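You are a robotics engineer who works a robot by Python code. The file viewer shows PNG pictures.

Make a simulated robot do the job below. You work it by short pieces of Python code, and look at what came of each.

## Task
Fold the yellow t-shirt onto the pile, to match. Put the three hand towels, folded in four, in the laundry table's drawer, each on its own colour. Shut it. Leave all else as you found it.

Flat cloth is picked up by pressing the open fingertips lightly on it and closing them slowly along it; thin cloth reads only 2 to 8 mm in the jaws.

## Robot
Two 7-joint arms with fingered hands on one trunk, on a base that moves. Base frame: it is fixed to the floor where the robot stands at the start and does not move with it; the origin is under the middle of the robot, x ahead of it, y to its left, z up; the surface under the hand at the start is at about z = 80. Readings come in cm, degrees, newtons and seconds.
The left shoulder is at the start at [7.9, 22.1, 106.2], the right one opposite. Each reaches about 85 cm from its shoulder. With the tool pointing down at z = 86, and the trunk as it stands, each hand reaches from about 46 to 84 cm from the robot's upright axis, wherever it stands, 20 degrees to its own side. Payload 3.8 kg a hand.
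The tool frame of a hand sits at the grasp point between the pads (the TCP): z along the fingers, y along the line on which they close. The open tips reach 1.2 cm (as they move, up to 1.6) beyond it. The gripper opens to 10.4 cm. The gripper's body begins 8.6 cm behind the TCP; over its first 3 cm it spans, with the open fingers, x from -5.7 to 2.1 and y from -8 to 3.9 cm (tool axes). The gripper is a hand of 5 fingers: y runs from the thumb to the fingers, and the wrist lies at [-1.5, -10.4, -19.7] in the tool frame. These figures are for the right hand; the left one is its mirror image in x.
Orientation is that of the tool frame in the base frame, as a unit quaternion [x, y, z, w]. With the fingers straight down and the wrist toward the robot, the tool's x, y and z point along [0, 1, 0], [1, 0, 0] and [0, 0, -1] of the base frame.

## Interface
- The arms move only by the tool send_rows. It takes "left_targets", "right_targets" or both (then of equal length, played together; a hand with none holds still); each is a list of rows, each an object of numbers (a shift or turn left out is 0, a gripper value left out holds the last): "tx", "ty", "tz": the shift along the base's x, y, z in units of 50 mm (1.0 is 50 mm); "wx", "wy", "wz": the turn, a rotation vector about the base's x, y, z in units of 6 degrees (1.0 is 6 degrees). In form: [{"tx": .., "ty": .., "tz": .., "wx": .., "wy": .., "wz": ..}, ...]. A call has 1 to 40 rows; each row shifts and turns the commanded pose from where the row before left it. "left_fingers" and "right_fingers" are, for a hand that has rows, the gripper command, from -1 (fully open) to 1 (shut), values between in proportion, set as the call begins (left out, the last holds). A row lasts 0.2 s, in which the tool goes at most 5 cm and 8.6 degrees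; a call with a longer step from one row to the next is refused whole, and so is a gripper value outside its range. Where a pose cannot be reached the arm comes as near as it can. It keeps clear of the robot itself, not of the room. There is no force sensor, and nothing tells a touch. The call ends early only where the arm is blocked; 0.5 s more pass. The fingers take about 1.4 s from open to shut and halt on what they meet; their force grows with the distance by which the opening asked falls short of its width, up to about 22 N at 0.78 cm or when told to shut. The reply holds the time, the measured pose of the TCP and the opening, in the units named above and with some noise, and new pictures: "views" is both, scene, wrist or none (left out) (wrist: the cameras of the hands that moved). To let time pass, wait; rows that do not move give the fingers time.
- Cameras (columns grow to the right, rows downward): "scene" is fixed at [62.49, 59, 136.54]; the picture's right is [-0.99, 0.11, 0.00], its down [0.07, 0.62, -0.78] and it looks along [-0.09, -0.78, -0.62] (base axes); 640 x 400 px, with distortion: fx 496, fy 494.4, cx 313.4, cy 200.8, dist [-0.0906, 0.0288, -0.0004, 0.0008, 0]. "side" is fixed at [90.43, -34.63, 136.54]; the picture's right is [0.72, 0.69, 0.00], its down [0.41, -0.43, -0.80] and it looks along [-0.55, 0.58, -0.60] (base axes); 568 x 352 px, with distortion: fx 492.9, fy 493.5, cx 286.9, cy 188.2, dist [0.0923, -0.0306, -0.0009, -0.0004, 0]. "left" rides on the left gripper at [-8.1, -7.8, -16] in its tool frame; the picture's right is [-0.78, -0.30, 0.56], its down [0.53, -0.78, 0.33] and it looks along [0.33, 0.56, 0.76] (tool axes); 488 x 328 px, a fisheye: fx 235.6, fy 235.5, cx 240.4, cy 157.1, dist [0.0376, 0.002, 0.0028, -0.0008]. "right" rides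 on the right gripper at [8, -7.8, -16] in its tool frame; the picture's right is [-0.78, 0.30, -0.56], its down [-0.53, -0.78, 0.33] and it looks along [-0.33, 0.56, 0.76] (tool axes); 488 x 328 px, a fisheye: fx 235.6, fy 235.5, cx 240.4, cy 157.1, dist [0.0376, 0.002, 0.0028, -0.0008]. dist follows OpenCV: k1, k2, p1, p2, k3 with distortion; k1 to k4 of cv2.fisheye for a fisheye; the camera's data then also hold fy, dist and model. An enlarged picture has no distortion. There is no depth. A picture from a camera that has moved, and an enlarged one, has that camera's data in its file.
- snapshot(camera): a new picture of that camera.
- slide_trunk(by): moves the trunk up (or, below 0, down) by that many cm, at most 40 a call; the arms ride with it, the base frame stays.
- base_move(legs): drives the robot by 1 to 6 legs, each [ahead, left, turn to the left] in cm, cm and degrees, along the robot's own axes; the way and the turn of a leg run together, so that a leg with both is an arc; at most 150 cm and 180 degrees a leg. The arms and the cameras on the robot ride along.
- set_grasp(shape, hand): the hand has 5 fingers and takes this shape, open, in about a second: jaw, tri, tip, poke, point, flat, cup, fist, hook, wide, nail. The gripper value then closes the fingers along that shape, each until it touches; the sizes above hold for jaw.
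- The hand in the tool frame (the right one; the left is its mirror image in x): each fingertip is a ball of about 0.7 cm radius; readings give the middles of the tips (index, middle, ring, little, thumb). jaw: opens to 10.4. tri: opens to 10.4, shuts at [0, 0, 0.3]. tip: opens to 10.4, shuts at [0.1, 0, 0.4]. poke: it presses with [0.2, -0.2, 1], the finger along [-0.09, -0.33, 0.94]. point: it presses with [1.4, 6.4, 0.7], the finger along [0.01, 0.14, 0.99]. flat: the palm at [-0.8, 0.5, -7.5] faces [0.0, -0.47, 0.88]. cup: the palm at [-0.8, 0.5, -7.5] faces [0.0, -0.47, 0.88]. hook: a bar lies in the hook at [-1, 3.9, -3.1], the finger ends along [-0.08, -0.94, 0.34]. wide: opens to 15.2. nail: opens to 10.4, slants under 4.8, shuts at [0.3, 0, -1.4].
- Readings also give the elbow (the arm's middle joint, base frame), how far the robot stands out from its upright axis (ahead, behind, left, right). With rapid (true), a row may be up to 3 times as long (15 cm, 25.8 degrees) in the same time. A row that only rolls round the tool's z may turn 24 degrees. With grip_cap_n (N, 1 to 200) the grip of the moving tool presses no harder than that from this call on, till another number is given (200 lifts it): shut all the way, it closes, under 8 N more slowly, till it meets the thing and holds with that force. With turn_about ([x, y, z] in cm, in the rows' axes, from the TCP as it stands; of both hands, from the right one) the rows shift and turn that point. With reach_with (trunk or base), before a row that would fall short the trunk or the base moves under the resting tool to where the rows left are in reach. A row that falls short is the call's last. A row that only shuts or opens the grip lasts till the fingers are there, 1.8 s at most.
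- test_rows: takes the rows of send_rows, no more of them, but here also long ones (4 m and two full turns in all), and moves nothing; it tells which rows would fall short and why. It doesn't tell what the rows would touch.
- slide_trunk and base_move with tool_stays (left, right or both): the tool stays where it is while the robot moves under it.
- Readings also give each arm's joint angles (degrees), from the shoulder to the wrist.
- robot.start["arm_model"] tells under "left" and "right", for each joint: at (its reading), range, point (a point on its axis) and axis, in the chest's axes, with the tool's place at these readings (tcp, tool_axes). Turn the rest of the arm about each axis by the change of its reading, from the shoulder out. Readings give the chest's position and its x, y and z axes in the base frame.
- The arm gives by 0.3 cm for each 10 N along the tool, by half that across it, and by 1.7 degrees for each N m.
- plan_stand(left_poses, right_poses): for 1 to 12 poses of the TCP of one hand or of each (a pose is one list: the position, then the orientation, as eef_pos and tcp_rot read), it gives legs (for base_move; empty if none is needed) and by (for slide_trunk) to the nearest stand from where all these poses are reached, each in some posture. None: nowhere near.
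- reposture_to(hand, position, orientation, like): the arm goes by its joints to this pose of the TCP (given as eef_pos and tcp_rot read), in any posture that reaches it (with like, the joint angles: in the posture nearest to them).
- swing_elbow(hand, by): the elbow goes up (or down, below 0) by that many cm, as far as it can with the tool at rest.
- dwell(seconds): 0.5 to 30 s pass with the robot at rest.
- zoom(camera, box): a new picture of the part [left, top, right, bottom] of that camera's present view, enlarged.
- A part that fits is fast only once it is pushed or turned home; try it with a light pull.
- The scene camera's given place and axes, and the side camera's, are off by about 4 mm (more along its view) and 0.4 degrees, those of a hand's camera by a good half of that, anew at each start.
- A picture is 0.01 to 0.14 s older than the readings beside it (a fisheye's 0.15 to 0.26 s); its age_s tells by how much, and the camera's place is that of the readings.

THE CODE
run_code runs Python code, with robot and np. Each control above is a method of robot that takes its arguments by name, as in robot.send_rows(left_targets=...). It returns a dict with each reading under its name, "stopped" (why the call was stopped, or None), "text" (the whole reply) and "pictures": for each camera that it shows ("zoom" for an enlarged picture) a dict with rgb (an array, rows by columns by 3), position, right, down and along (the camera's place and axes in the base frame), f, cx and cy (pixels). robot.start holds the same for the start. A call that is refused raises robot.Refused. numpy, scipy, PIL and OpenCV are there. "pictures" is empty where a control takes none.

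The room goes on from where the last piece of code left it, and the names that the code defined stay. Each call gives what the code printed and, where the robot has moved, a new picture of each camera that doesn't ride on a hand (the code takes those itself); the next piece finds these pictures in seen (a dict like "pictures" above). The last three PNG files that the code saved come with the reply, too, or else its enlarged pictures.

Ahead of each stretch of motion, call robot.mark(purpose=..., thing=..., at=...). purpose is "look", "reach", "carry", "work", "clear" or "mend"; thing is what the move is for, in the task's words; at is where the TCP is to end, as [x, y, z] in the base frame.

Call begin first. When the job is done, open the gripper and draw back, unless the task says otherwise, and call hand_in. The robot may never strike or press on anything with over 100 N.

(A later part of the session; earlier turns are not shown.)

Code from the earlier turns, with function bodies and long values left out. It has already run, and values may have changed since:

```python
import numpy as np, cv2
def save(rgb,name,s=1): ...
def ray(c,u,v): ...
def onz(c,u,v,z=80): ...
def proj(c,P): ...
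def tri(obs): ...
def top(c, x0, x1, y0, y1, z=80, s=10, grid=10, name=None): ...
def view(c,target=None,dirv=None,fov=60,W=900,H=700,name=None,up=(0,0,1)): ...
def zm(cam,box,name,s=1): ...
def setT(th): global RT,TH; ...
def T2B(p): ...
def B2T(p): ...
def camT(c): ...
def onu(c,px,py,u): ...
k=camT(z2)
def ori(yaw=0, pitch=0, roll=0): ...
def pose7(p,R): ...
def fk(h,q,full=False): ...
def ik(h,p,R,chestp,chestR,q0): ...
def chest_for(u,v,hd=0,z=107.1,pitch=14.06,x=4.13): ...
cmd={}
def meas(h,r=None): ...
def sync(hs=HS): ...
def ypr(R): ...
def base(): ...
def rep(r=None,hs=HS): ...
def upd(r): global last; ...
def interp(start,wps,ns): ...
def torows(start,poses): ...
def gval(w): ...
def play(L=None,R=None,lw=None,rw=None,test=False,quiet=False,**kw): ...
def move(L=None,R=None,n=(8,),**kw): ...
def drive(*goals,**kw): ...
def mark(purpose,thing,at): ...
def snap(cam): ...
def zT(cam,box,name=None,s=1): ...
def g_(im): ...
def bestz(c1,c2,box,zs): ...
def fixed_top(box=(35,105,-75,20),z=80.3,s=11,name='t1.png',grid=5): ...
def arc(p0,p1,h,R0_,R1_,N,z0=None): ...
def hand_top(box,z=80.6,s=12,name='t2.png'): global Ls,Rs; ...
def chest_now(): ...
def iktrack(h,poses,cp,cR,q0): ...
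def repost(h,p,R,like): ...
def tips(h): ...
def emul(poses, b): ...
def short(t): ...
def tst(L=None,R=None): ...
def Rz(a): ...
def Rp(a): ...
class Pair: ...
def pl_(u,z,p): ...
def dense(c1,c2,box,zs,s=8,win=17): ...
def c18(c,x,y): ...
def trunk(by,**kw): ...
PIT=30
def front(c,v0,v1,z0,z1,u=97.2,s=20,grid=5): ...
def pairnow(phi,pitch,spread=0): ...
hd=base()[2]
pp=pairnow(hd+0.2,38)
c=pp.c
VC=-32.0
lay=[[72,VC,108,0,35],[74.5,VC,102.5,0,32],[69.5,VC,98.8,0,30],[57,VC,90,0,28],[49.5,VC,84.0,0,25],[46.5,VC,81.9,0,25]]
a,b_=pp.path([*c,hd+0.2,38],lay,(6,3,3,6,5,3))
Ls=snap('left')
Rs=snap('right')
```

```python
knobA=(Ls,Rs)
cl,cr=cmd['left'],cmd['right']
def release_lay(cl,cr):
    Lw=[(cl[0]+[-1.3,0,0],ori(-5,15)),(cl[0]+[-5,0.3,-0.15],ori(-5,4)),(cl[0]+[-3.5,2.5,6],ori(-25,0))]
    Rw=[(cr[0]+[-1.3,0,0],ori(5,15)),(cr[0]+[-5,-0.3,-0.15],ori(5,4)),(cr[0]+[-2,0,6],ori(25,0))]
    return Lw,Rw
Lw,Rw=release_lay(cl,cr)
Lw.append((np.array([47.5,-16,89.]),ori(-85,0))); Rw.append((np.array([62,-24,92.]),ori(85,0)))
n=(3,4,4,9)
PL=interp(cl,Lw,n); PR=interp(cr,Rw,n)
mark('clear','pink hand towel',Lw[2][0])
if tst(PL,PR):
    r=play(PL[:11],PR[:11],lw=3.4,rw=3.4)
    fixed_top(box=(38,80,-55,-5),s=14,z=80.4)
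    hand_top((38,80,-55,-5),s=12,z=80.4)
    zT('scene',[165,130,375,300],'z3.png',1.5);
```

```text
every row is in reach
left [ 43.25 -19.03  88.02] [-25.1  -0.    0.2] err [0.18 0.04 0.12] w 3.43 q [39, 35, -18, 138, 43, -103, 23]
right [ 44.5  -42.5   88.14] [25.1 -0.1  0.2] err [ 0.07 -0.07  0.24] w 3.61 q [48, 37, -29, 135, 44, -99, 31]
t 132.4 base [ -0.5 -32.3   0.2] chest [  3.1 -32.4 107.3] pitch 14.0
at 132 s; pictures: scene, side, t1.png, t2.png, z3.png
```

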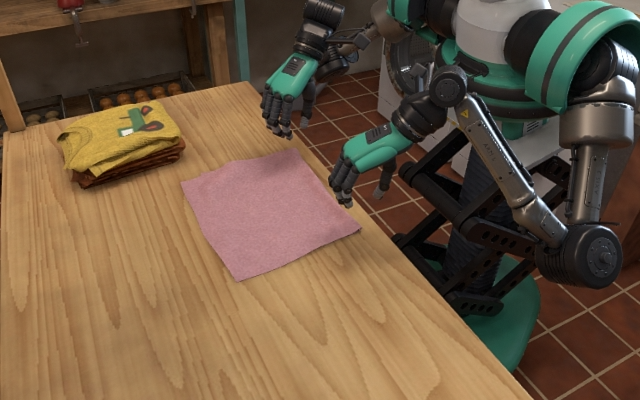

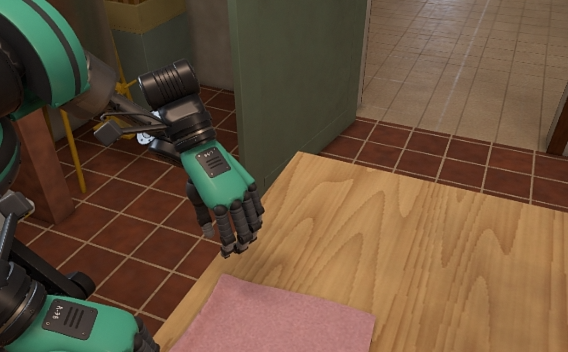

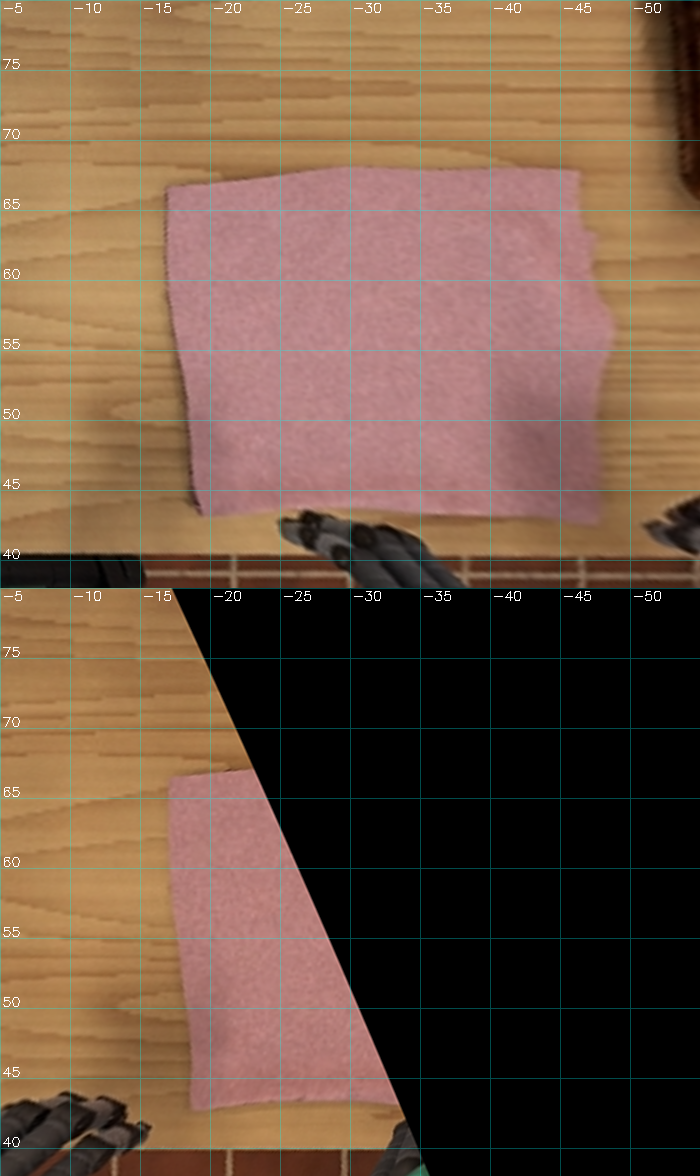

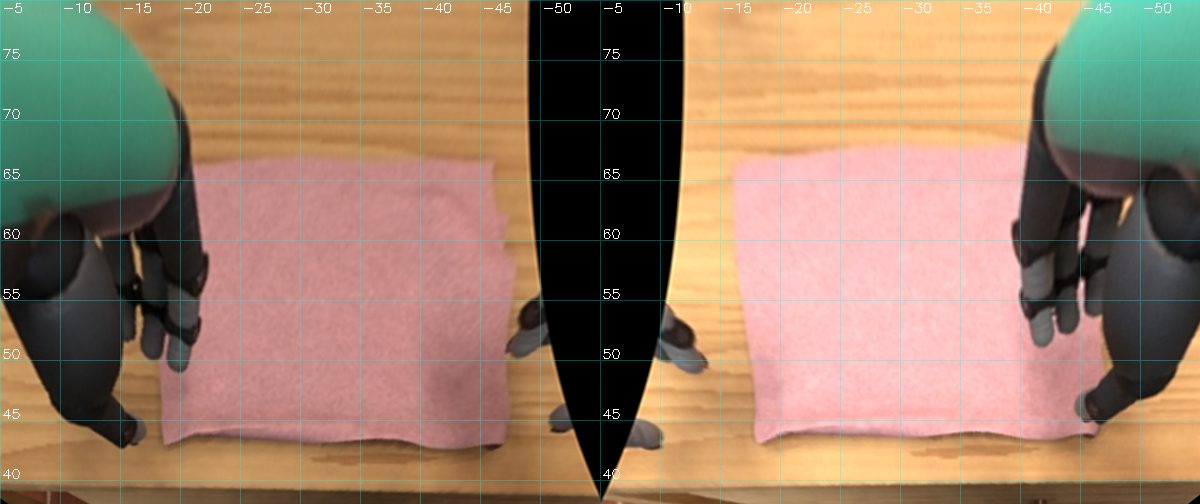

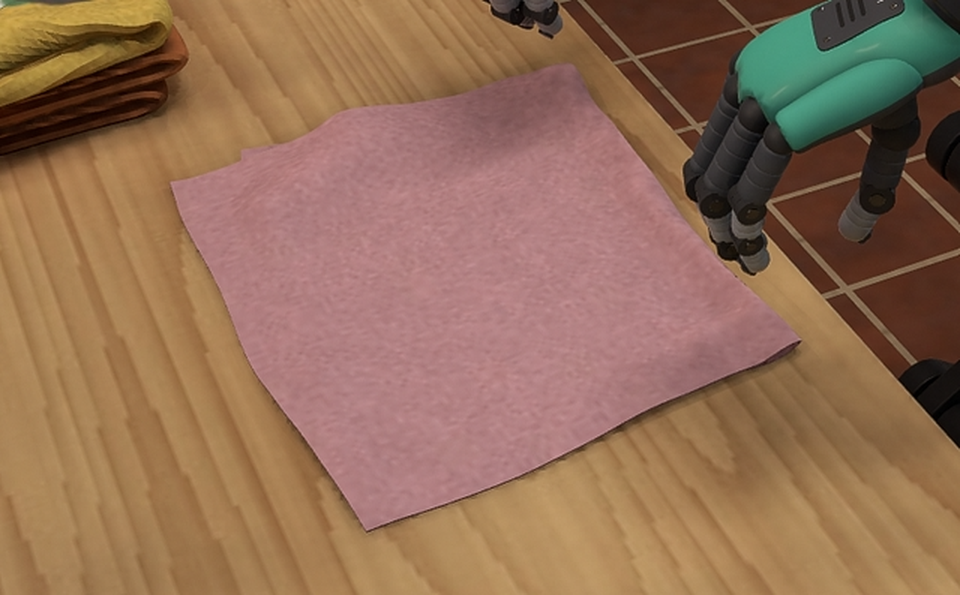

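```python
def zat(cam,c,P,half,name,s=1.5):
    u,v=proj(c,np.array(P,float)); H,W=c['rgb'].shape[:2]
    hx,hy=half if hasattr(half,'__len__') else (half,half)
    x0=min(max(u-hx,0),W-2*hx); y0=min(max(v-hy,0),H-2*hy)
    return zT(cam,[x0,y0,x0+2*hx,y0+2*hy],name,s)
scn=snap('scene')
zat('scene',scn,(60,-45,80.4),(55,35),'z1.png'); zat('scene',scn,(60,-18,80.4),(60,38),'z2.png'); zat('left',Ls,(60,-42,80.4),45,'z3.png');
```

```text
at 132 s; pictures: z1.png, z2.png, z3.png
```

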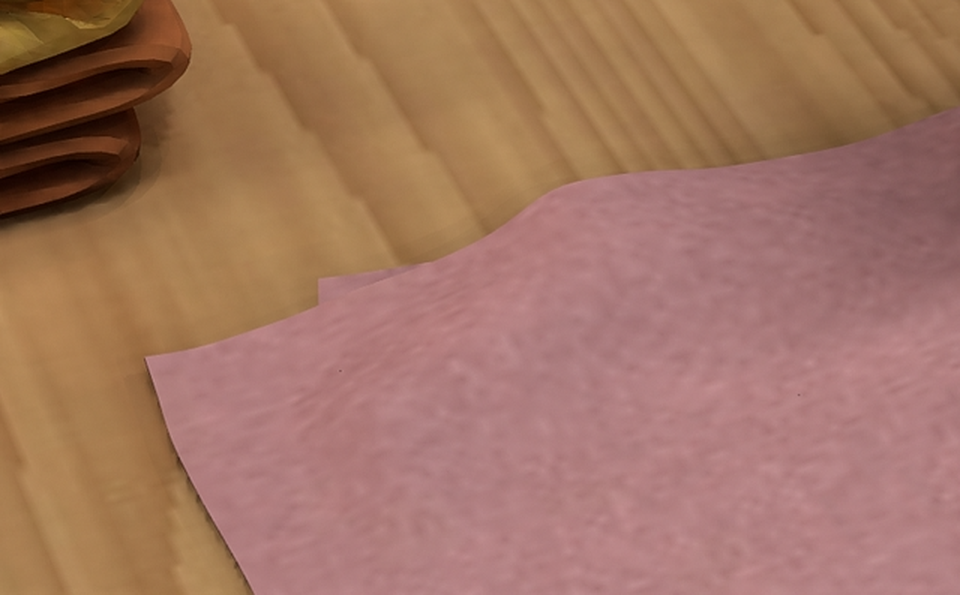

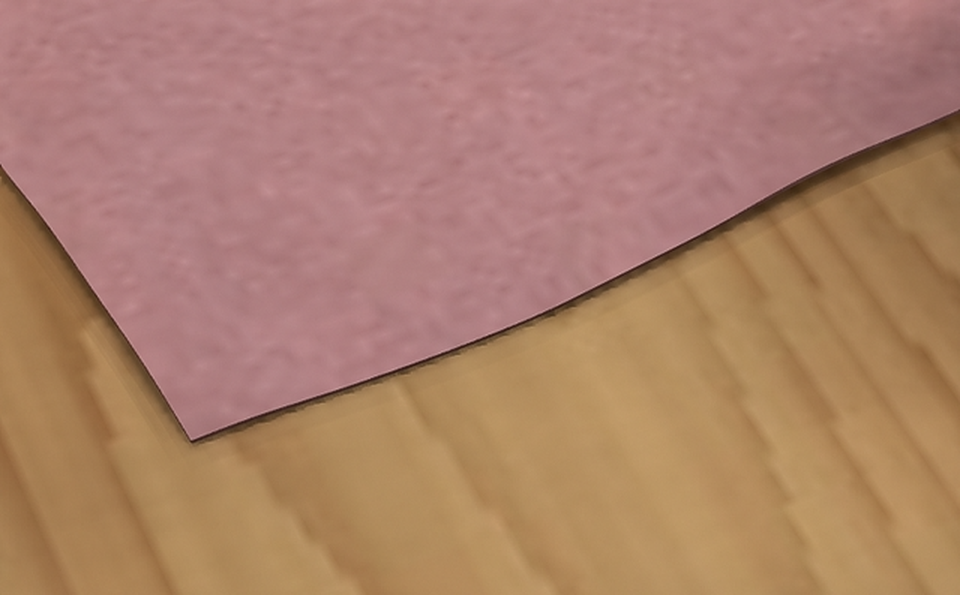

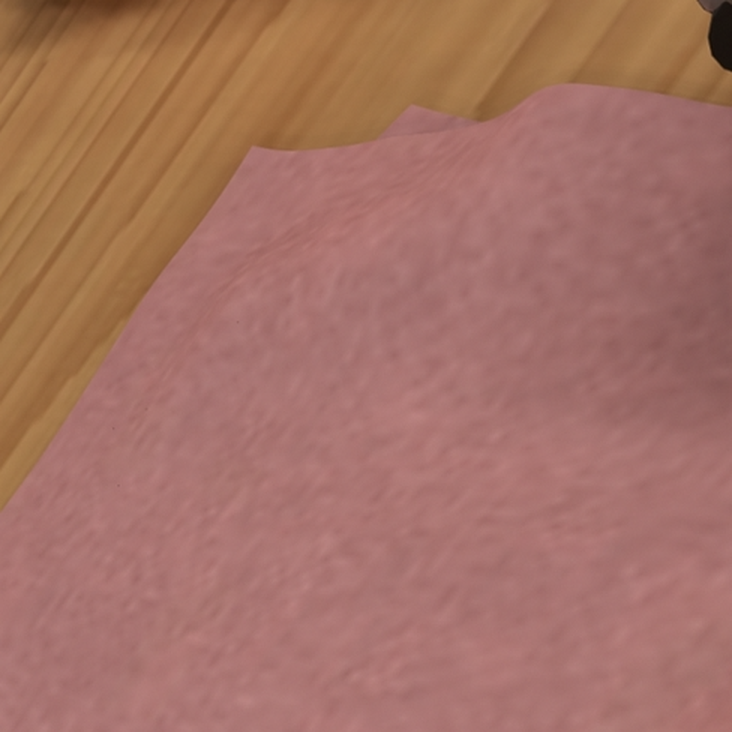

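```python
def cross_plan(gl,gr,el,er,yr=80):
    OL=ori(-88,5); OR=ori(yr,-5)
    cl,cr=cmd['left'],cmd['right']
    Lw=[((cl[0]+gl)/2*[1,1,0]+[0,0,89],ori(-60,3)),(gl+[0,0,3],OL),(gl,OL)]
    Rw=[((cr[0]+gr)/2*[1,1,0]+[0,0,91],ori(55,-3)),(gr+[0,0,3],OR),(gr,OR)]
    return OL,OR,interp(cl,Lw,(5,5,3)),interp(cr,Rw,(5,5,3))
gl=np.array([45.3,-20.1,81.0]); gr=np.array([62.8,-18.4,81.0])
el=np.array([44.9,-43.3,82.6]); er=np.array([63.4,-41.8,82.6])
OL,OR,PL,PR=cross_plan(gl,gr,el,er)
AL=arc(gl+[0,-1.2,.3],el,8.5,OL,ori(-92,-15),16); AR=arc(gr+[0,-1.4,.3],er,8.5,OR,ori(92,15),16)
tst(PL+AL+[(el+[0,-5.5,-.4],ori(-92,-5))],PR+AR+[(er+[0,-6,-.4],ori(92,5))])
```

```text
every row is in reach
at 132 s; pictures: scene, side
```

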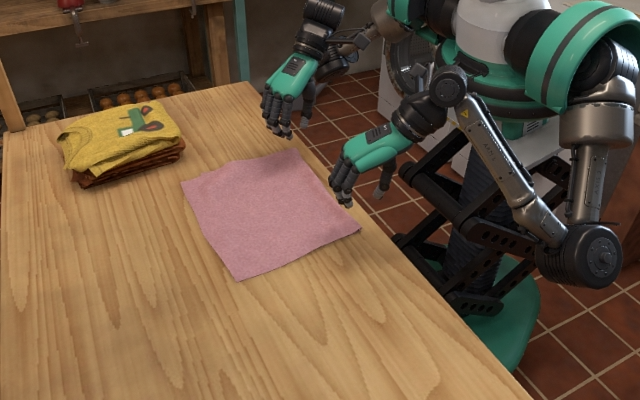

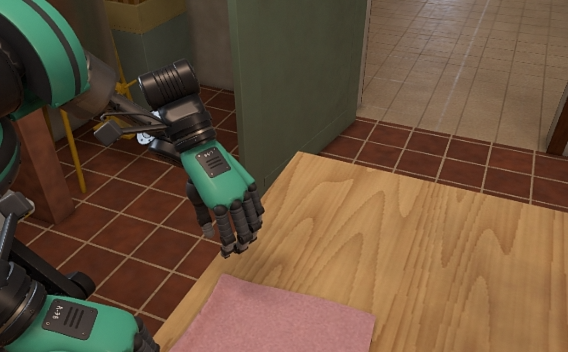

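```python
mark('reach','pink hand towel',gl)
r=play(PL,PR,lw=3.4,rw=4.0)
print(tips('left'),tips('right'))
zT('left',[180,120,340,270],'z1.png',1.3); zT('right',[150,120,310,270],'z2.png',1.3);
```

```text
left [ 45.29 -20.11  81.32] [-88.1   4.7   0.3] err [-0.01 -0.01  0.32] w 3.51 q [40, 33, -18, 111, 79, -94, -47]
right [ 62.77 -18.59  81.47] [80.  -4.7  0.1] err [-0.03 -0.19  0.47] w 4.02 q [95, -20, -55, 13, 77, -69, -54]
t 135.6 base [ -0.5 -32.3   0.2] chest [  2.8 -32.4 107.3] pitch 13.9
[[ 44.77 -22.59  81.11]
 [ 46.47 -22.49  81.16]
 [ 48.11 -22.53  81.53]
 [ 49.67 -22.42  82.77]
 [ 45.15 -17.67  80.86]] [[ 62.67 -16.12  80.96]
 [ 64.35 -16.16  80.94]
 [ 65.99 -16.3   81.09]
 [ 67.44 -16.39  82.43]
 [ 62.3  -21.39  81.44]]
at 136 s; pictures: scene, side, z1.png, z2.png
```

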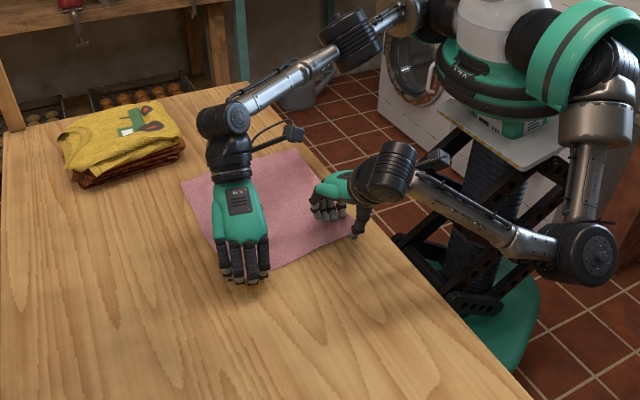

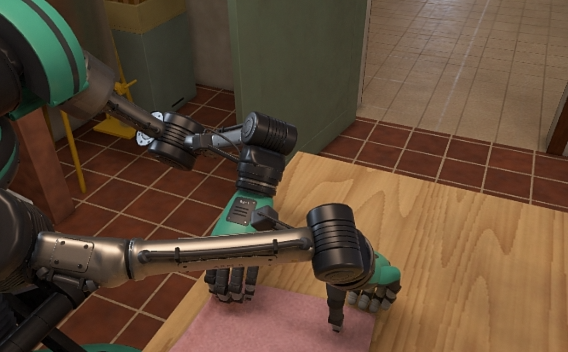

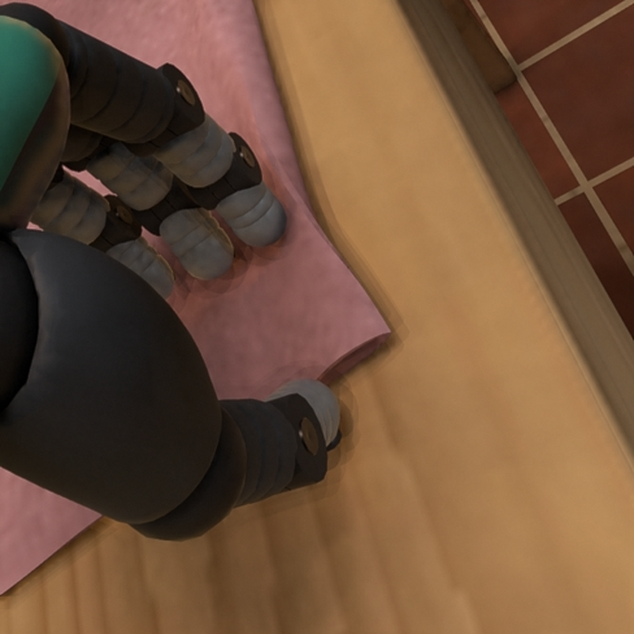

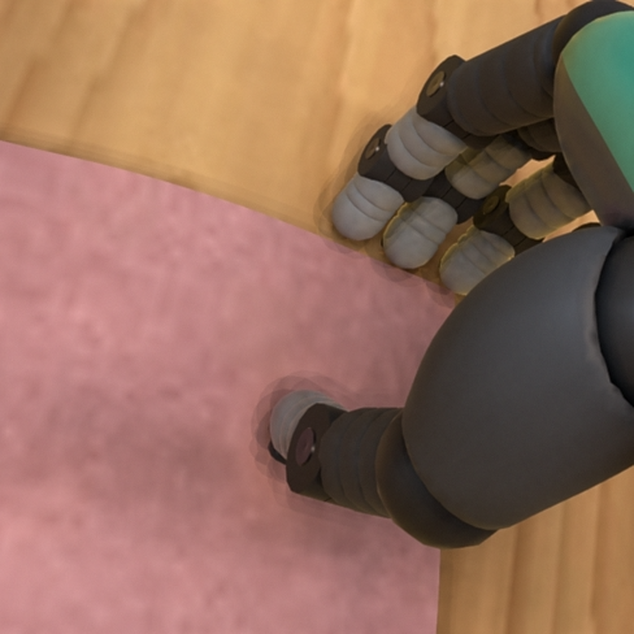

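```python
OL2=ori(-88,8); OR2=ori(80,-11)
r=move([(gl+[0,-1.2,-0.05],OL2)],[(gr+[-0.25,-1.4,-0.05],OR2)],n=(4,),lw=0,rw=0,grip_cap_n=7)
print(tips('left'),tips('right'))
zT('left',[180,120,340,270],'z1.png',1.3); zT('right',[150,120,310,270],'z2.png',1.3); zT('scene',[195,215,395,340],'z3.png',1.5);
```

```text
left [ 45.38 -21.11  81.63] [-87.9   7.6   0.4] err [0.08 0.19 0.68] w 0.34 q [39, 32, -18, 111, 80, -93, -47]
right [ 62.12 -19.52  81.43] [80.4 -8.8  0.2] err [-0.43  0.28  0.48] w 1.17 q [99, -22, -76, 9, 97, -70, -54]
t 137.0 base [ -0.5 -32.3   0.2] chest [  2.9 -32.4 107.4] pitch 13.9
[[ 44.76 -21.79  81.32]
 [ 46.5  -21.55  81.33]
 [ 48.16 -21.48  81.67]
 [ 49.71 -21.29  82.98]
 [ 45.34 -19.41  80.98]] [[ 61.78 -18.14  80.8 ]
 [ 63.33 -18.89  80.85]
 [ 64.98 -19.47  81.32]
 [ 66.55 -19.    82.33]
 [ 61.74 -20.86  81.32]]
at 138 s; pictures: scene, side, z1.png, z2.png, z3.png
```

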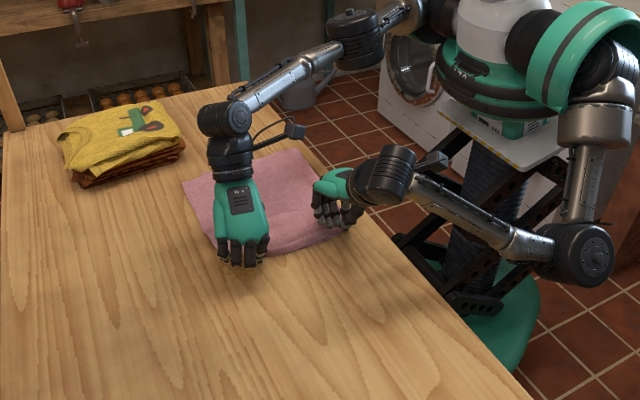

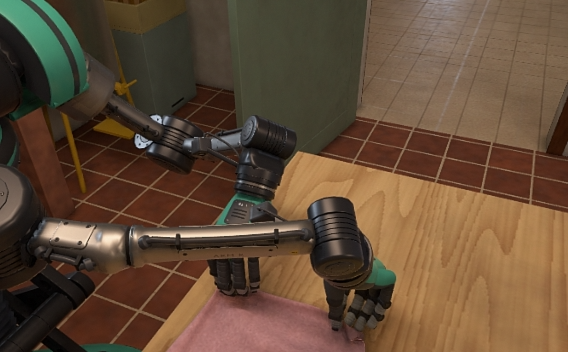

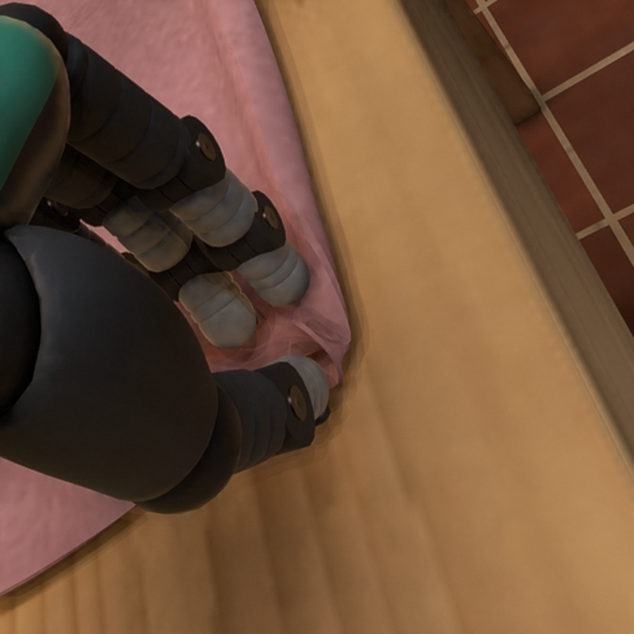

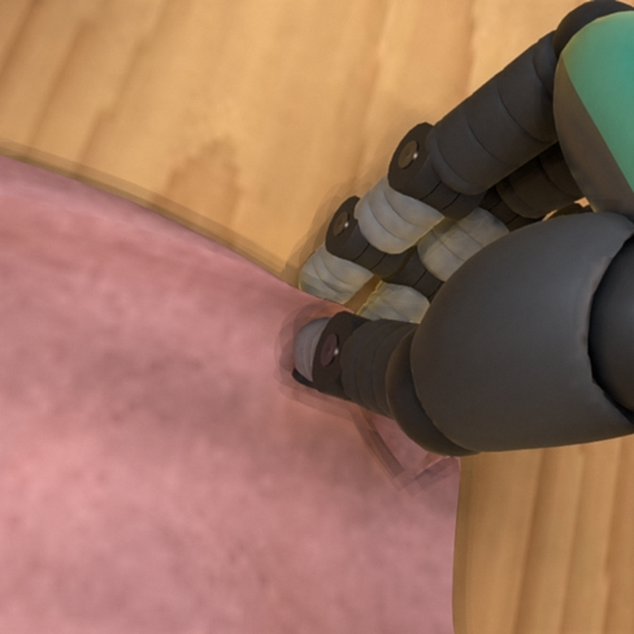

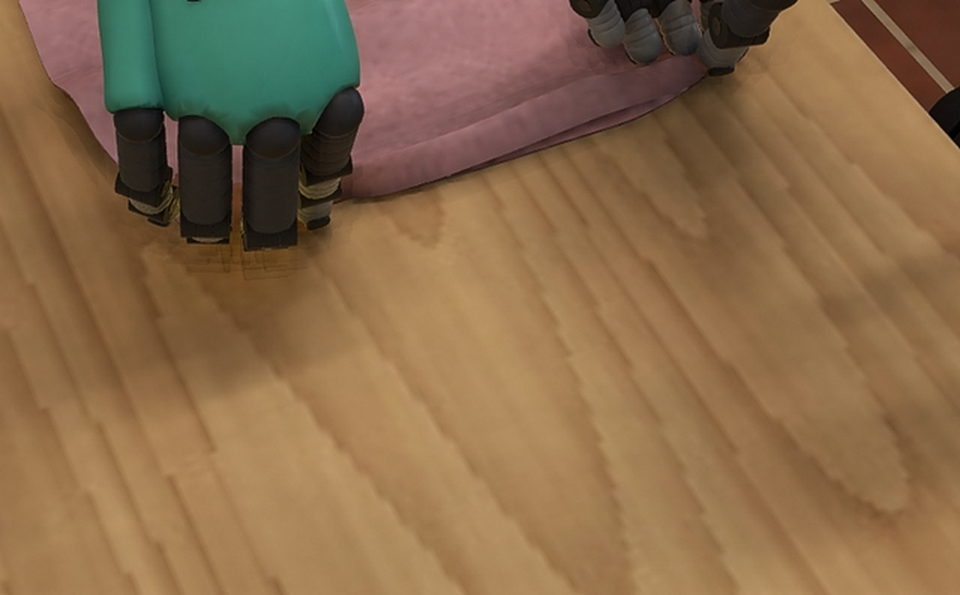

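```python
AL=arc((45.3,-21.2,81.5),el,8.5,OL2,ori(-92,-15),16); AR=arc((62.3,-19.7,81.4),er,8.8,ori(80,-8),ori(92,10),16)
mark('work','pink hand towel',el)
r=play(AL[:6],AR[:6],lw=0,rw=0,grip_cap_n=200)
zT('scene',[165,130,405,330],'z3.png',1.5);
save(np.vstack([snap('left')['rgb'],snap('right')['rgb']]),'h.png',1.8)
```

```text
left [ 45.24 -27.4   89.59] [-88.9   1.2   0.4] err [0.05 0.22 0.18] w 0.0 q [58, 25, -29, 111, 77, -100, -30]
right [ 62.57 -26.    89.65] [83.6 -1.7  0.4] err [-0.05  0.12  0.04] w 0.0 q [102, 6, -78, 47, 106, -72, -46]
t 139.9 base [ -0.5 -32.3   0.2] chest [  3.1 -32.4 107.3] pitch 13.9
at 140 s; pictures: scene, side, z3.png, h.png
```

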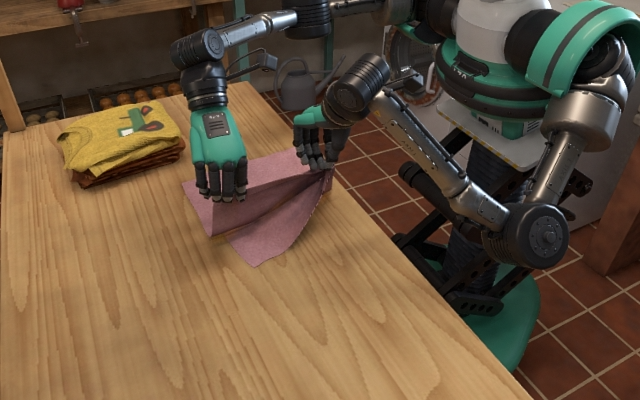

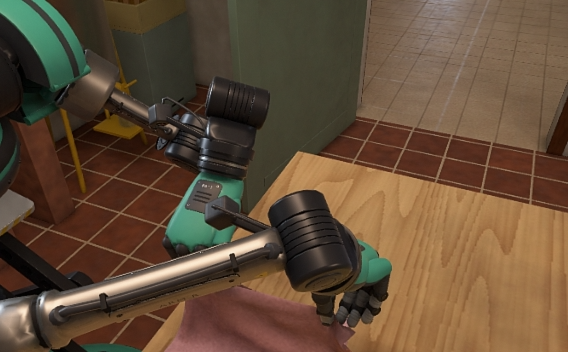

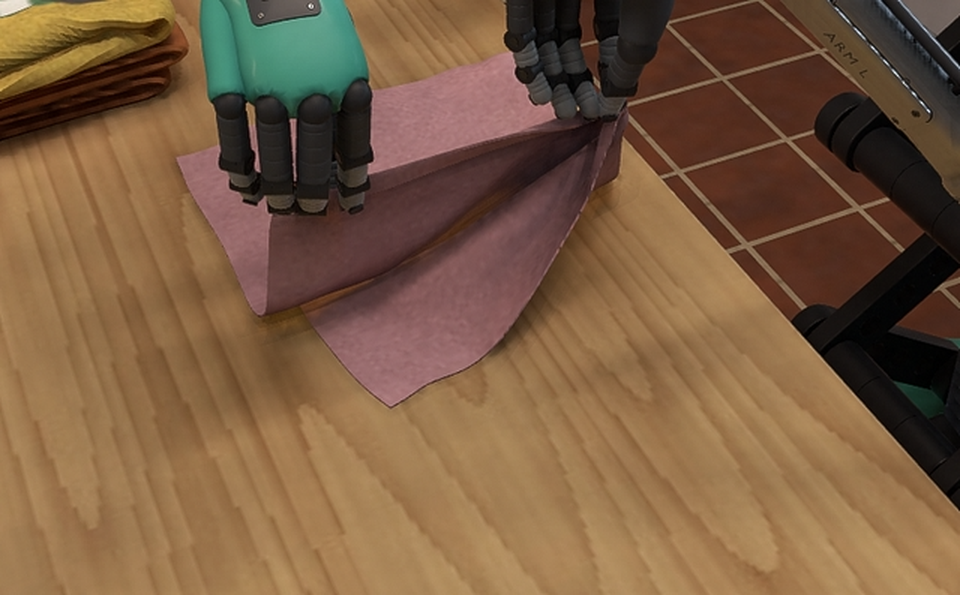

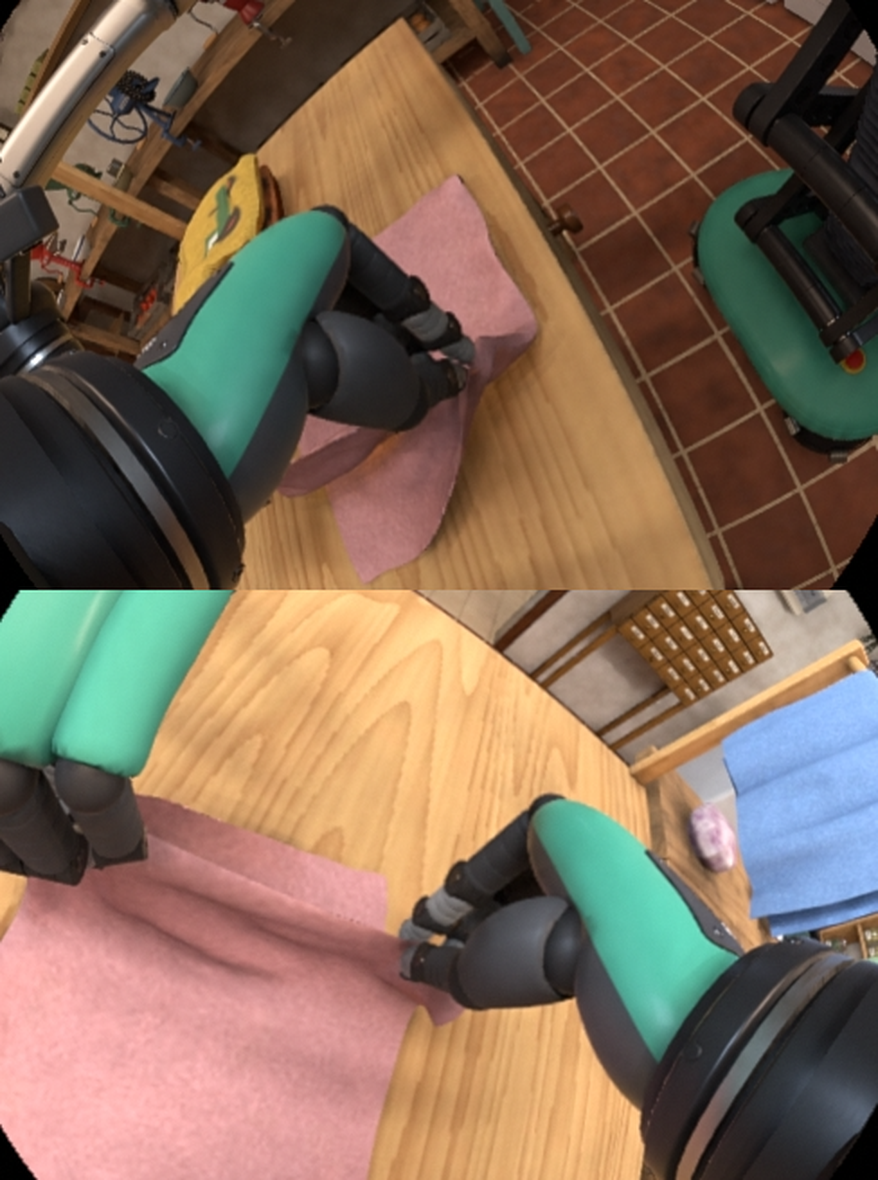

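```python
fixed_top(box=(38,80,-55,-5),s=14,z=80.2)
hand_top((38,80,-55,-5),s=12,z=80.2)
knobB=Ls
zk=zT('left',[280,90,350,155],'z1.png',1.3)
print('knob',tri([(Ls,568/1.8,219/1.8),(k,335/1.6,365/1.6)]))
```

```text
knob (array([ 37.41358144, -44.07347978,  68.98377013]), [0.11, 0.11])
at 140 s; pictures: t1.png, t2.png, z1.png
```

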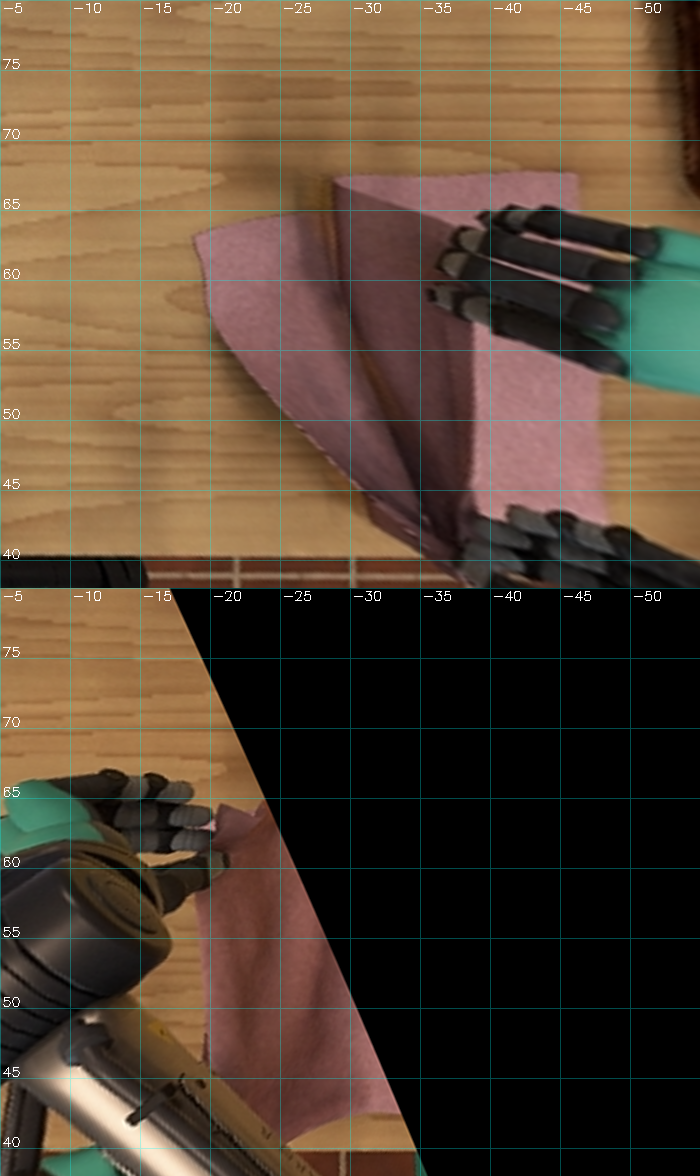

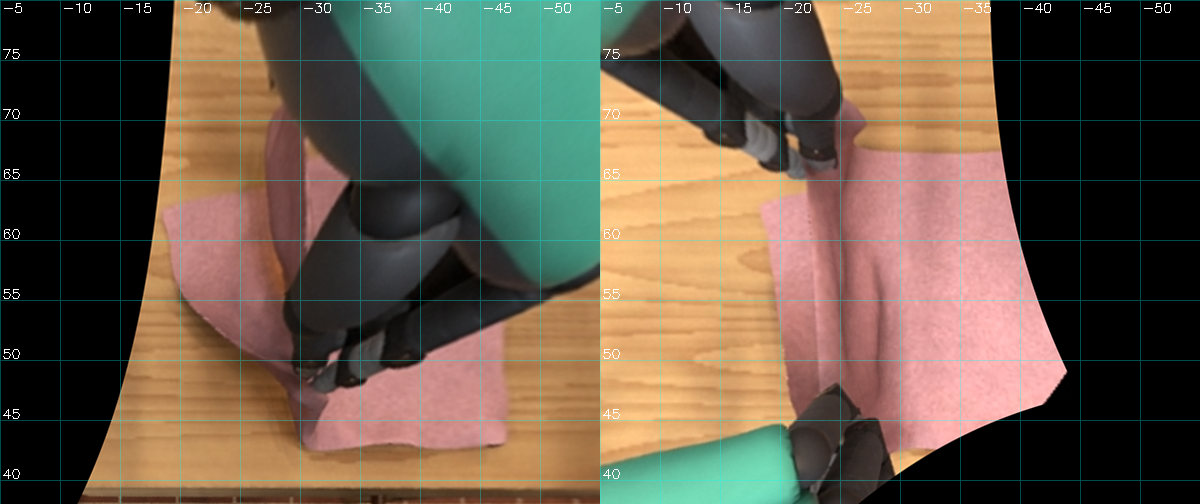

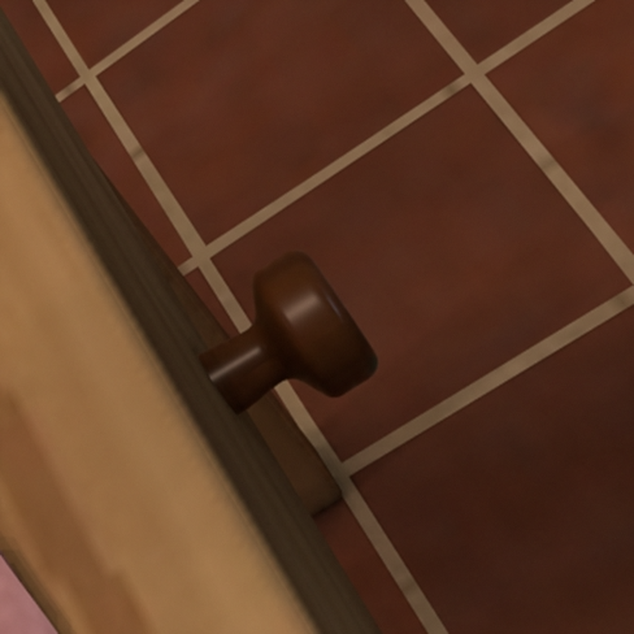

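```python
mark('mend','pink hand towel',(45.3,-21,82))
bl=np.array([45.3,-21.2,81.8]); br=np.array([62.2,-19.8,81.9])
PL=AL[:5][::-1][:4]+[(bl,ori(-86,5))]; PR=[(p,ori(78,0)) for p,R in AR[:5][::-1][:4]]+[(br,ori(76,0))]
Lw=[(bl+[0,1.3,-.1],ori(-84,3)),(bl+[0,5.3,-.15],ori(-80,0)),(np.array([46,-16,88.]),ori(-45,0))]
Rw=[(br+[0,1.3,-.1],ori(72,0)),(br+[0.3,5.3,-.2],ori(60,5)),(np.array([58,-28,90.]),ori(35,0))]
if tst(PL+interp(PL[-1],Lw,(3,4,5)),PR+interp(PR[-1],Rw,(3,4,5))):
    play(PL,PR)
    r=move(Lw,Rw,n=(3,4,5),lw=3.0,rw=3.0)
    fixed_top(box=(38,80,-55,-5),s=14,z=80.4)
    hand_top((38,80,-55,-5),s=12,z=80.4)
    zT('scene',[165,130,375,300],'z3.png',1.5);
```

```text
every row is in reach
left [ 45.46 -21.21  81.8 ] [-86.3   5.3  -0. ] err [ 0.16 -0.01  0.  ] w 0.0 q [41, 34, -20, 112, 79, -91, -43]
right [ 62.22 -19.57  81.79] [76.   1.5 -0.1] err [ 0.02  0.23 -0.11] w 0.0 q [94, 1, -81, 46, 99, -58, -37]
t 141.4 base [ -0.5 -32.3   0.2] chest [  3.1 -32.3 107.3] pitch 14.0
left [ 45.97 -16.05  88.12] [-44.9   0.1  -0.2] err [-0.03 -0.05  0.12] w 3.01 q [40, 41, -12, 127, 63, -94, -1]
right [ 57.94 -27.9   89.76] [34.8  1.5  0.1] err [-0.06  0.1  -0.24] w 3.11 q [113, 26, -96, 93, 74, -56, 40]
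t 144.4 base [ -0.5 -32.3   0.2] chest [  3.1 -32.3 107.4] pitch 13.9
at 144 s; pictures: scene, side, t1.png, t2.png, z3.png
```

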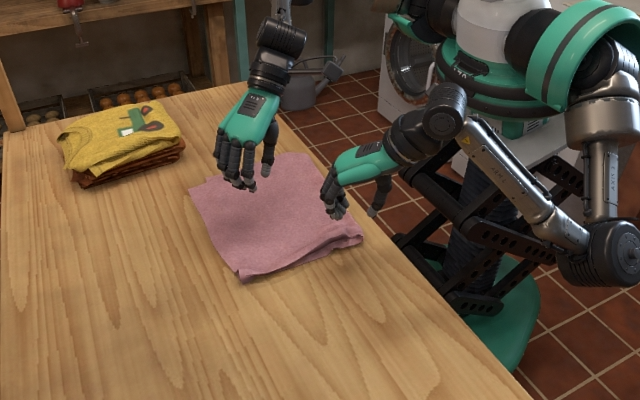

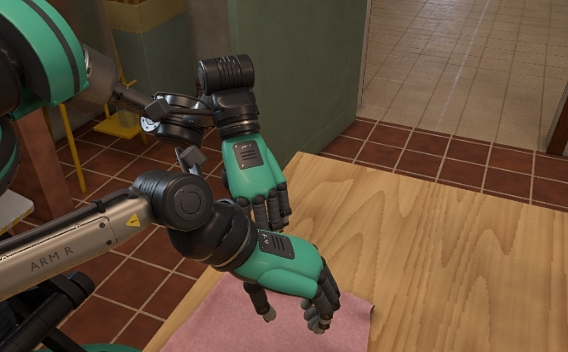

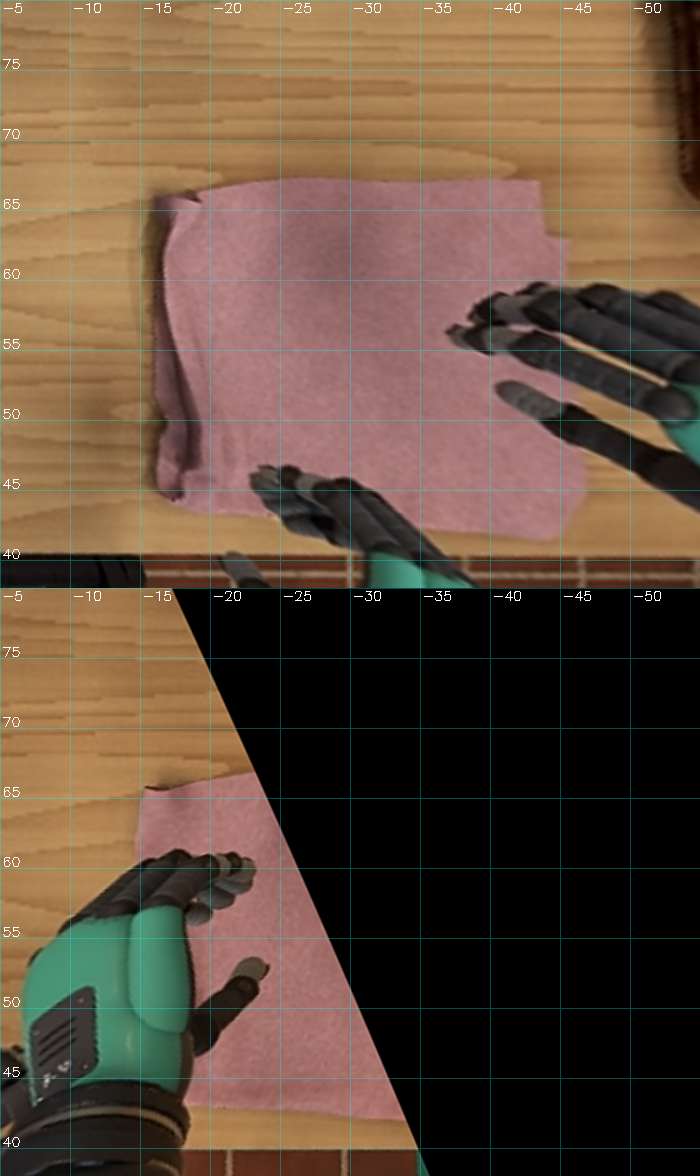

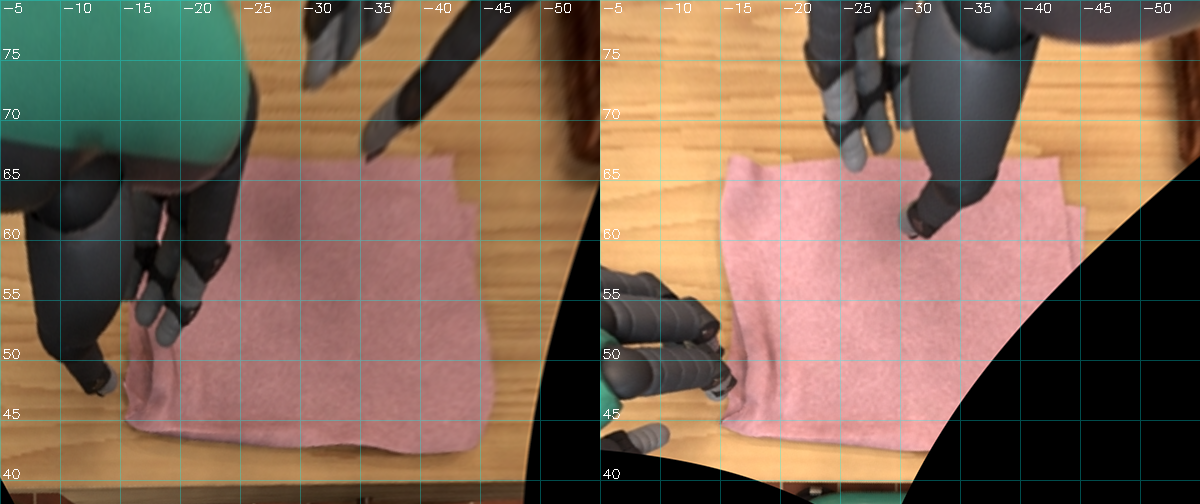

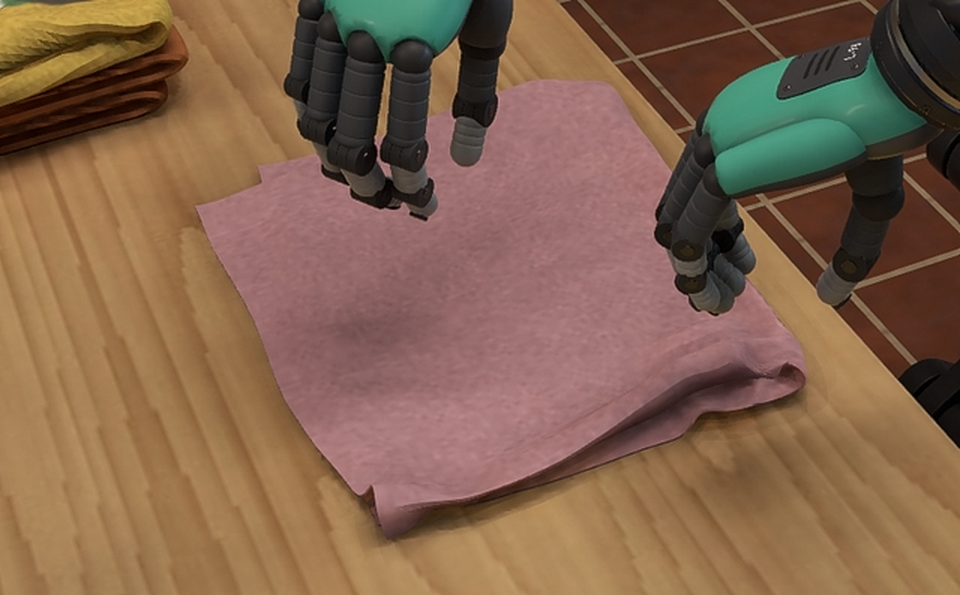

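```python
gl=np.array([65.7,-20.6,81.0]); gr=np.array([65.8,-40.6,81.0])
OL=ori(-8,-9,-6); OR=ori(8,-9,6)
Lw=[(np.array([60,-19,88.]),ori(-18,-5,-6)),(gl+[0,0,2.5],OL),(gl,OL)]
Rw=[(np.array([63,-38,88.]),ori(15,-5,6)),(gr+[0,0,2.5],OR),(gr,OR)]
PL=interp(cmd['left'],Lw,(4,3,3)); PR=interp(cmd['right'],Rw,(4,3,3))
pp=Pair((gl+[-1,0,.3],OL),(gr+[-1,0,.3],OR),0,-9); c=pp.c
peel=[[60,c[1],89.5,0,0],[50,c[1],97,0,8],[43,c[1],99.5,0,12]]
a,b_=pp.path([*c,0,-9],peel,(4,4,4))
a2,b2=pp.path(peel[-1],[[48,c[1],95,0,5],[56,c[1],88,0,-8],[60.5,c[1],82.5,0,-15]],(3,4,4))
tst(PL+a+a2,PR+b_+b2)
```

```text
every row is in reach
at 144 s; pictures: scene, side
```

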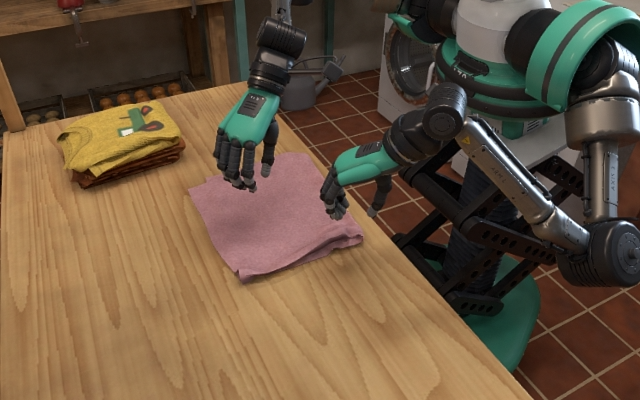

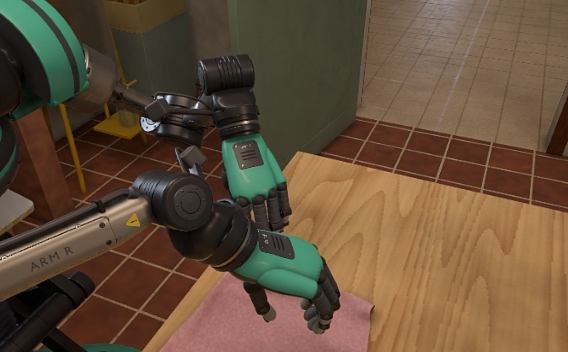

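```python
mark('mend','pink hand towel',gl)
r=play(PL,PR,lw=2.3,rw=2.3)
print(tips('left'),tips('right'))
r=move([(gl+[-0.9,0.1,-0.1],OL)],[(gr+[-0.9,-0.1,-0.1],OR)],n=(3,),lw=0,rw=0,grip_cap_n=7)
print(tips('left'),tips('right'))
zT('left',[180,120,340,270],'z1.png',1.3); zT('right',[150,120,310,270],'z2.png',1.3);
```

```text
left [ 65.8  -20.58  81.41] [-8.  -8.5 -5.9] err [0.1  0.02 0.41] w 2.19 q [66, 17, -33, 76, 34, -85, 22]
right [ 65.86 -40.4   81.39] [ 8.2 -6.9  6.2] err [0.06 0.2  0.39] w 2.37 q [105, 30, -99, 76, 76, -55, 46]
t 146.8 base [ -0.5 -32.3   0.2] chest [  2.9 -32.4 107.4] pitch 13.8
[[ 67.41 -21.46  80.86]
 [ 67.52 -19.72  80.76]
 [ 68.02 -18.18  80.87]
 [ 68.56 -16.53  81.85]
 [ 63.89 -20.31  81.45]] [[ 67.52 -39.56  80.85]
 [ 67.63 -41.19  80.78]
 [ 68.07 -42.76  80.88]
 [ 68.65 -44.43  81.93]
 [ 63.84 -40.69  81.31]]
left [ 64.98 -20.45  81.52] [-7.9 -8.5 -5.9] err [0.18 0.05 0.62] w 0.0 q [65, 18, -33, 79, 34, -86, 23]
right [ 65.07 -40.55  81.14] [ 8.3 -6.9  6. ] err [0.17 0.15 0.24] w 0.17 q [105, 31, -100, 79, 75, -56, 48]
t 147.9 base [ -0.5 -32.3   0.2] chest [  3.  -32.4 107.4] pitch 13.9
[[ 65.24 -21.26  81.04]
 [ 65.71 -19.47  80.83]
 [ 65.5  -17.76  81.03]
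 [ 66.38 -16.22  82.08]
 [ 63.81 -20.47  81.31]] [[ 65.25 -39.9   80.78]
 [ 65.75 -41.5   80.71]
 [ 65.92 -43.05  80.74]
 [ 66.51 -44.8   81.81]
 [ 64.07 -40.6   80.95]]
at 148 s; pictures: scene, side, z1.png, z2.png
```

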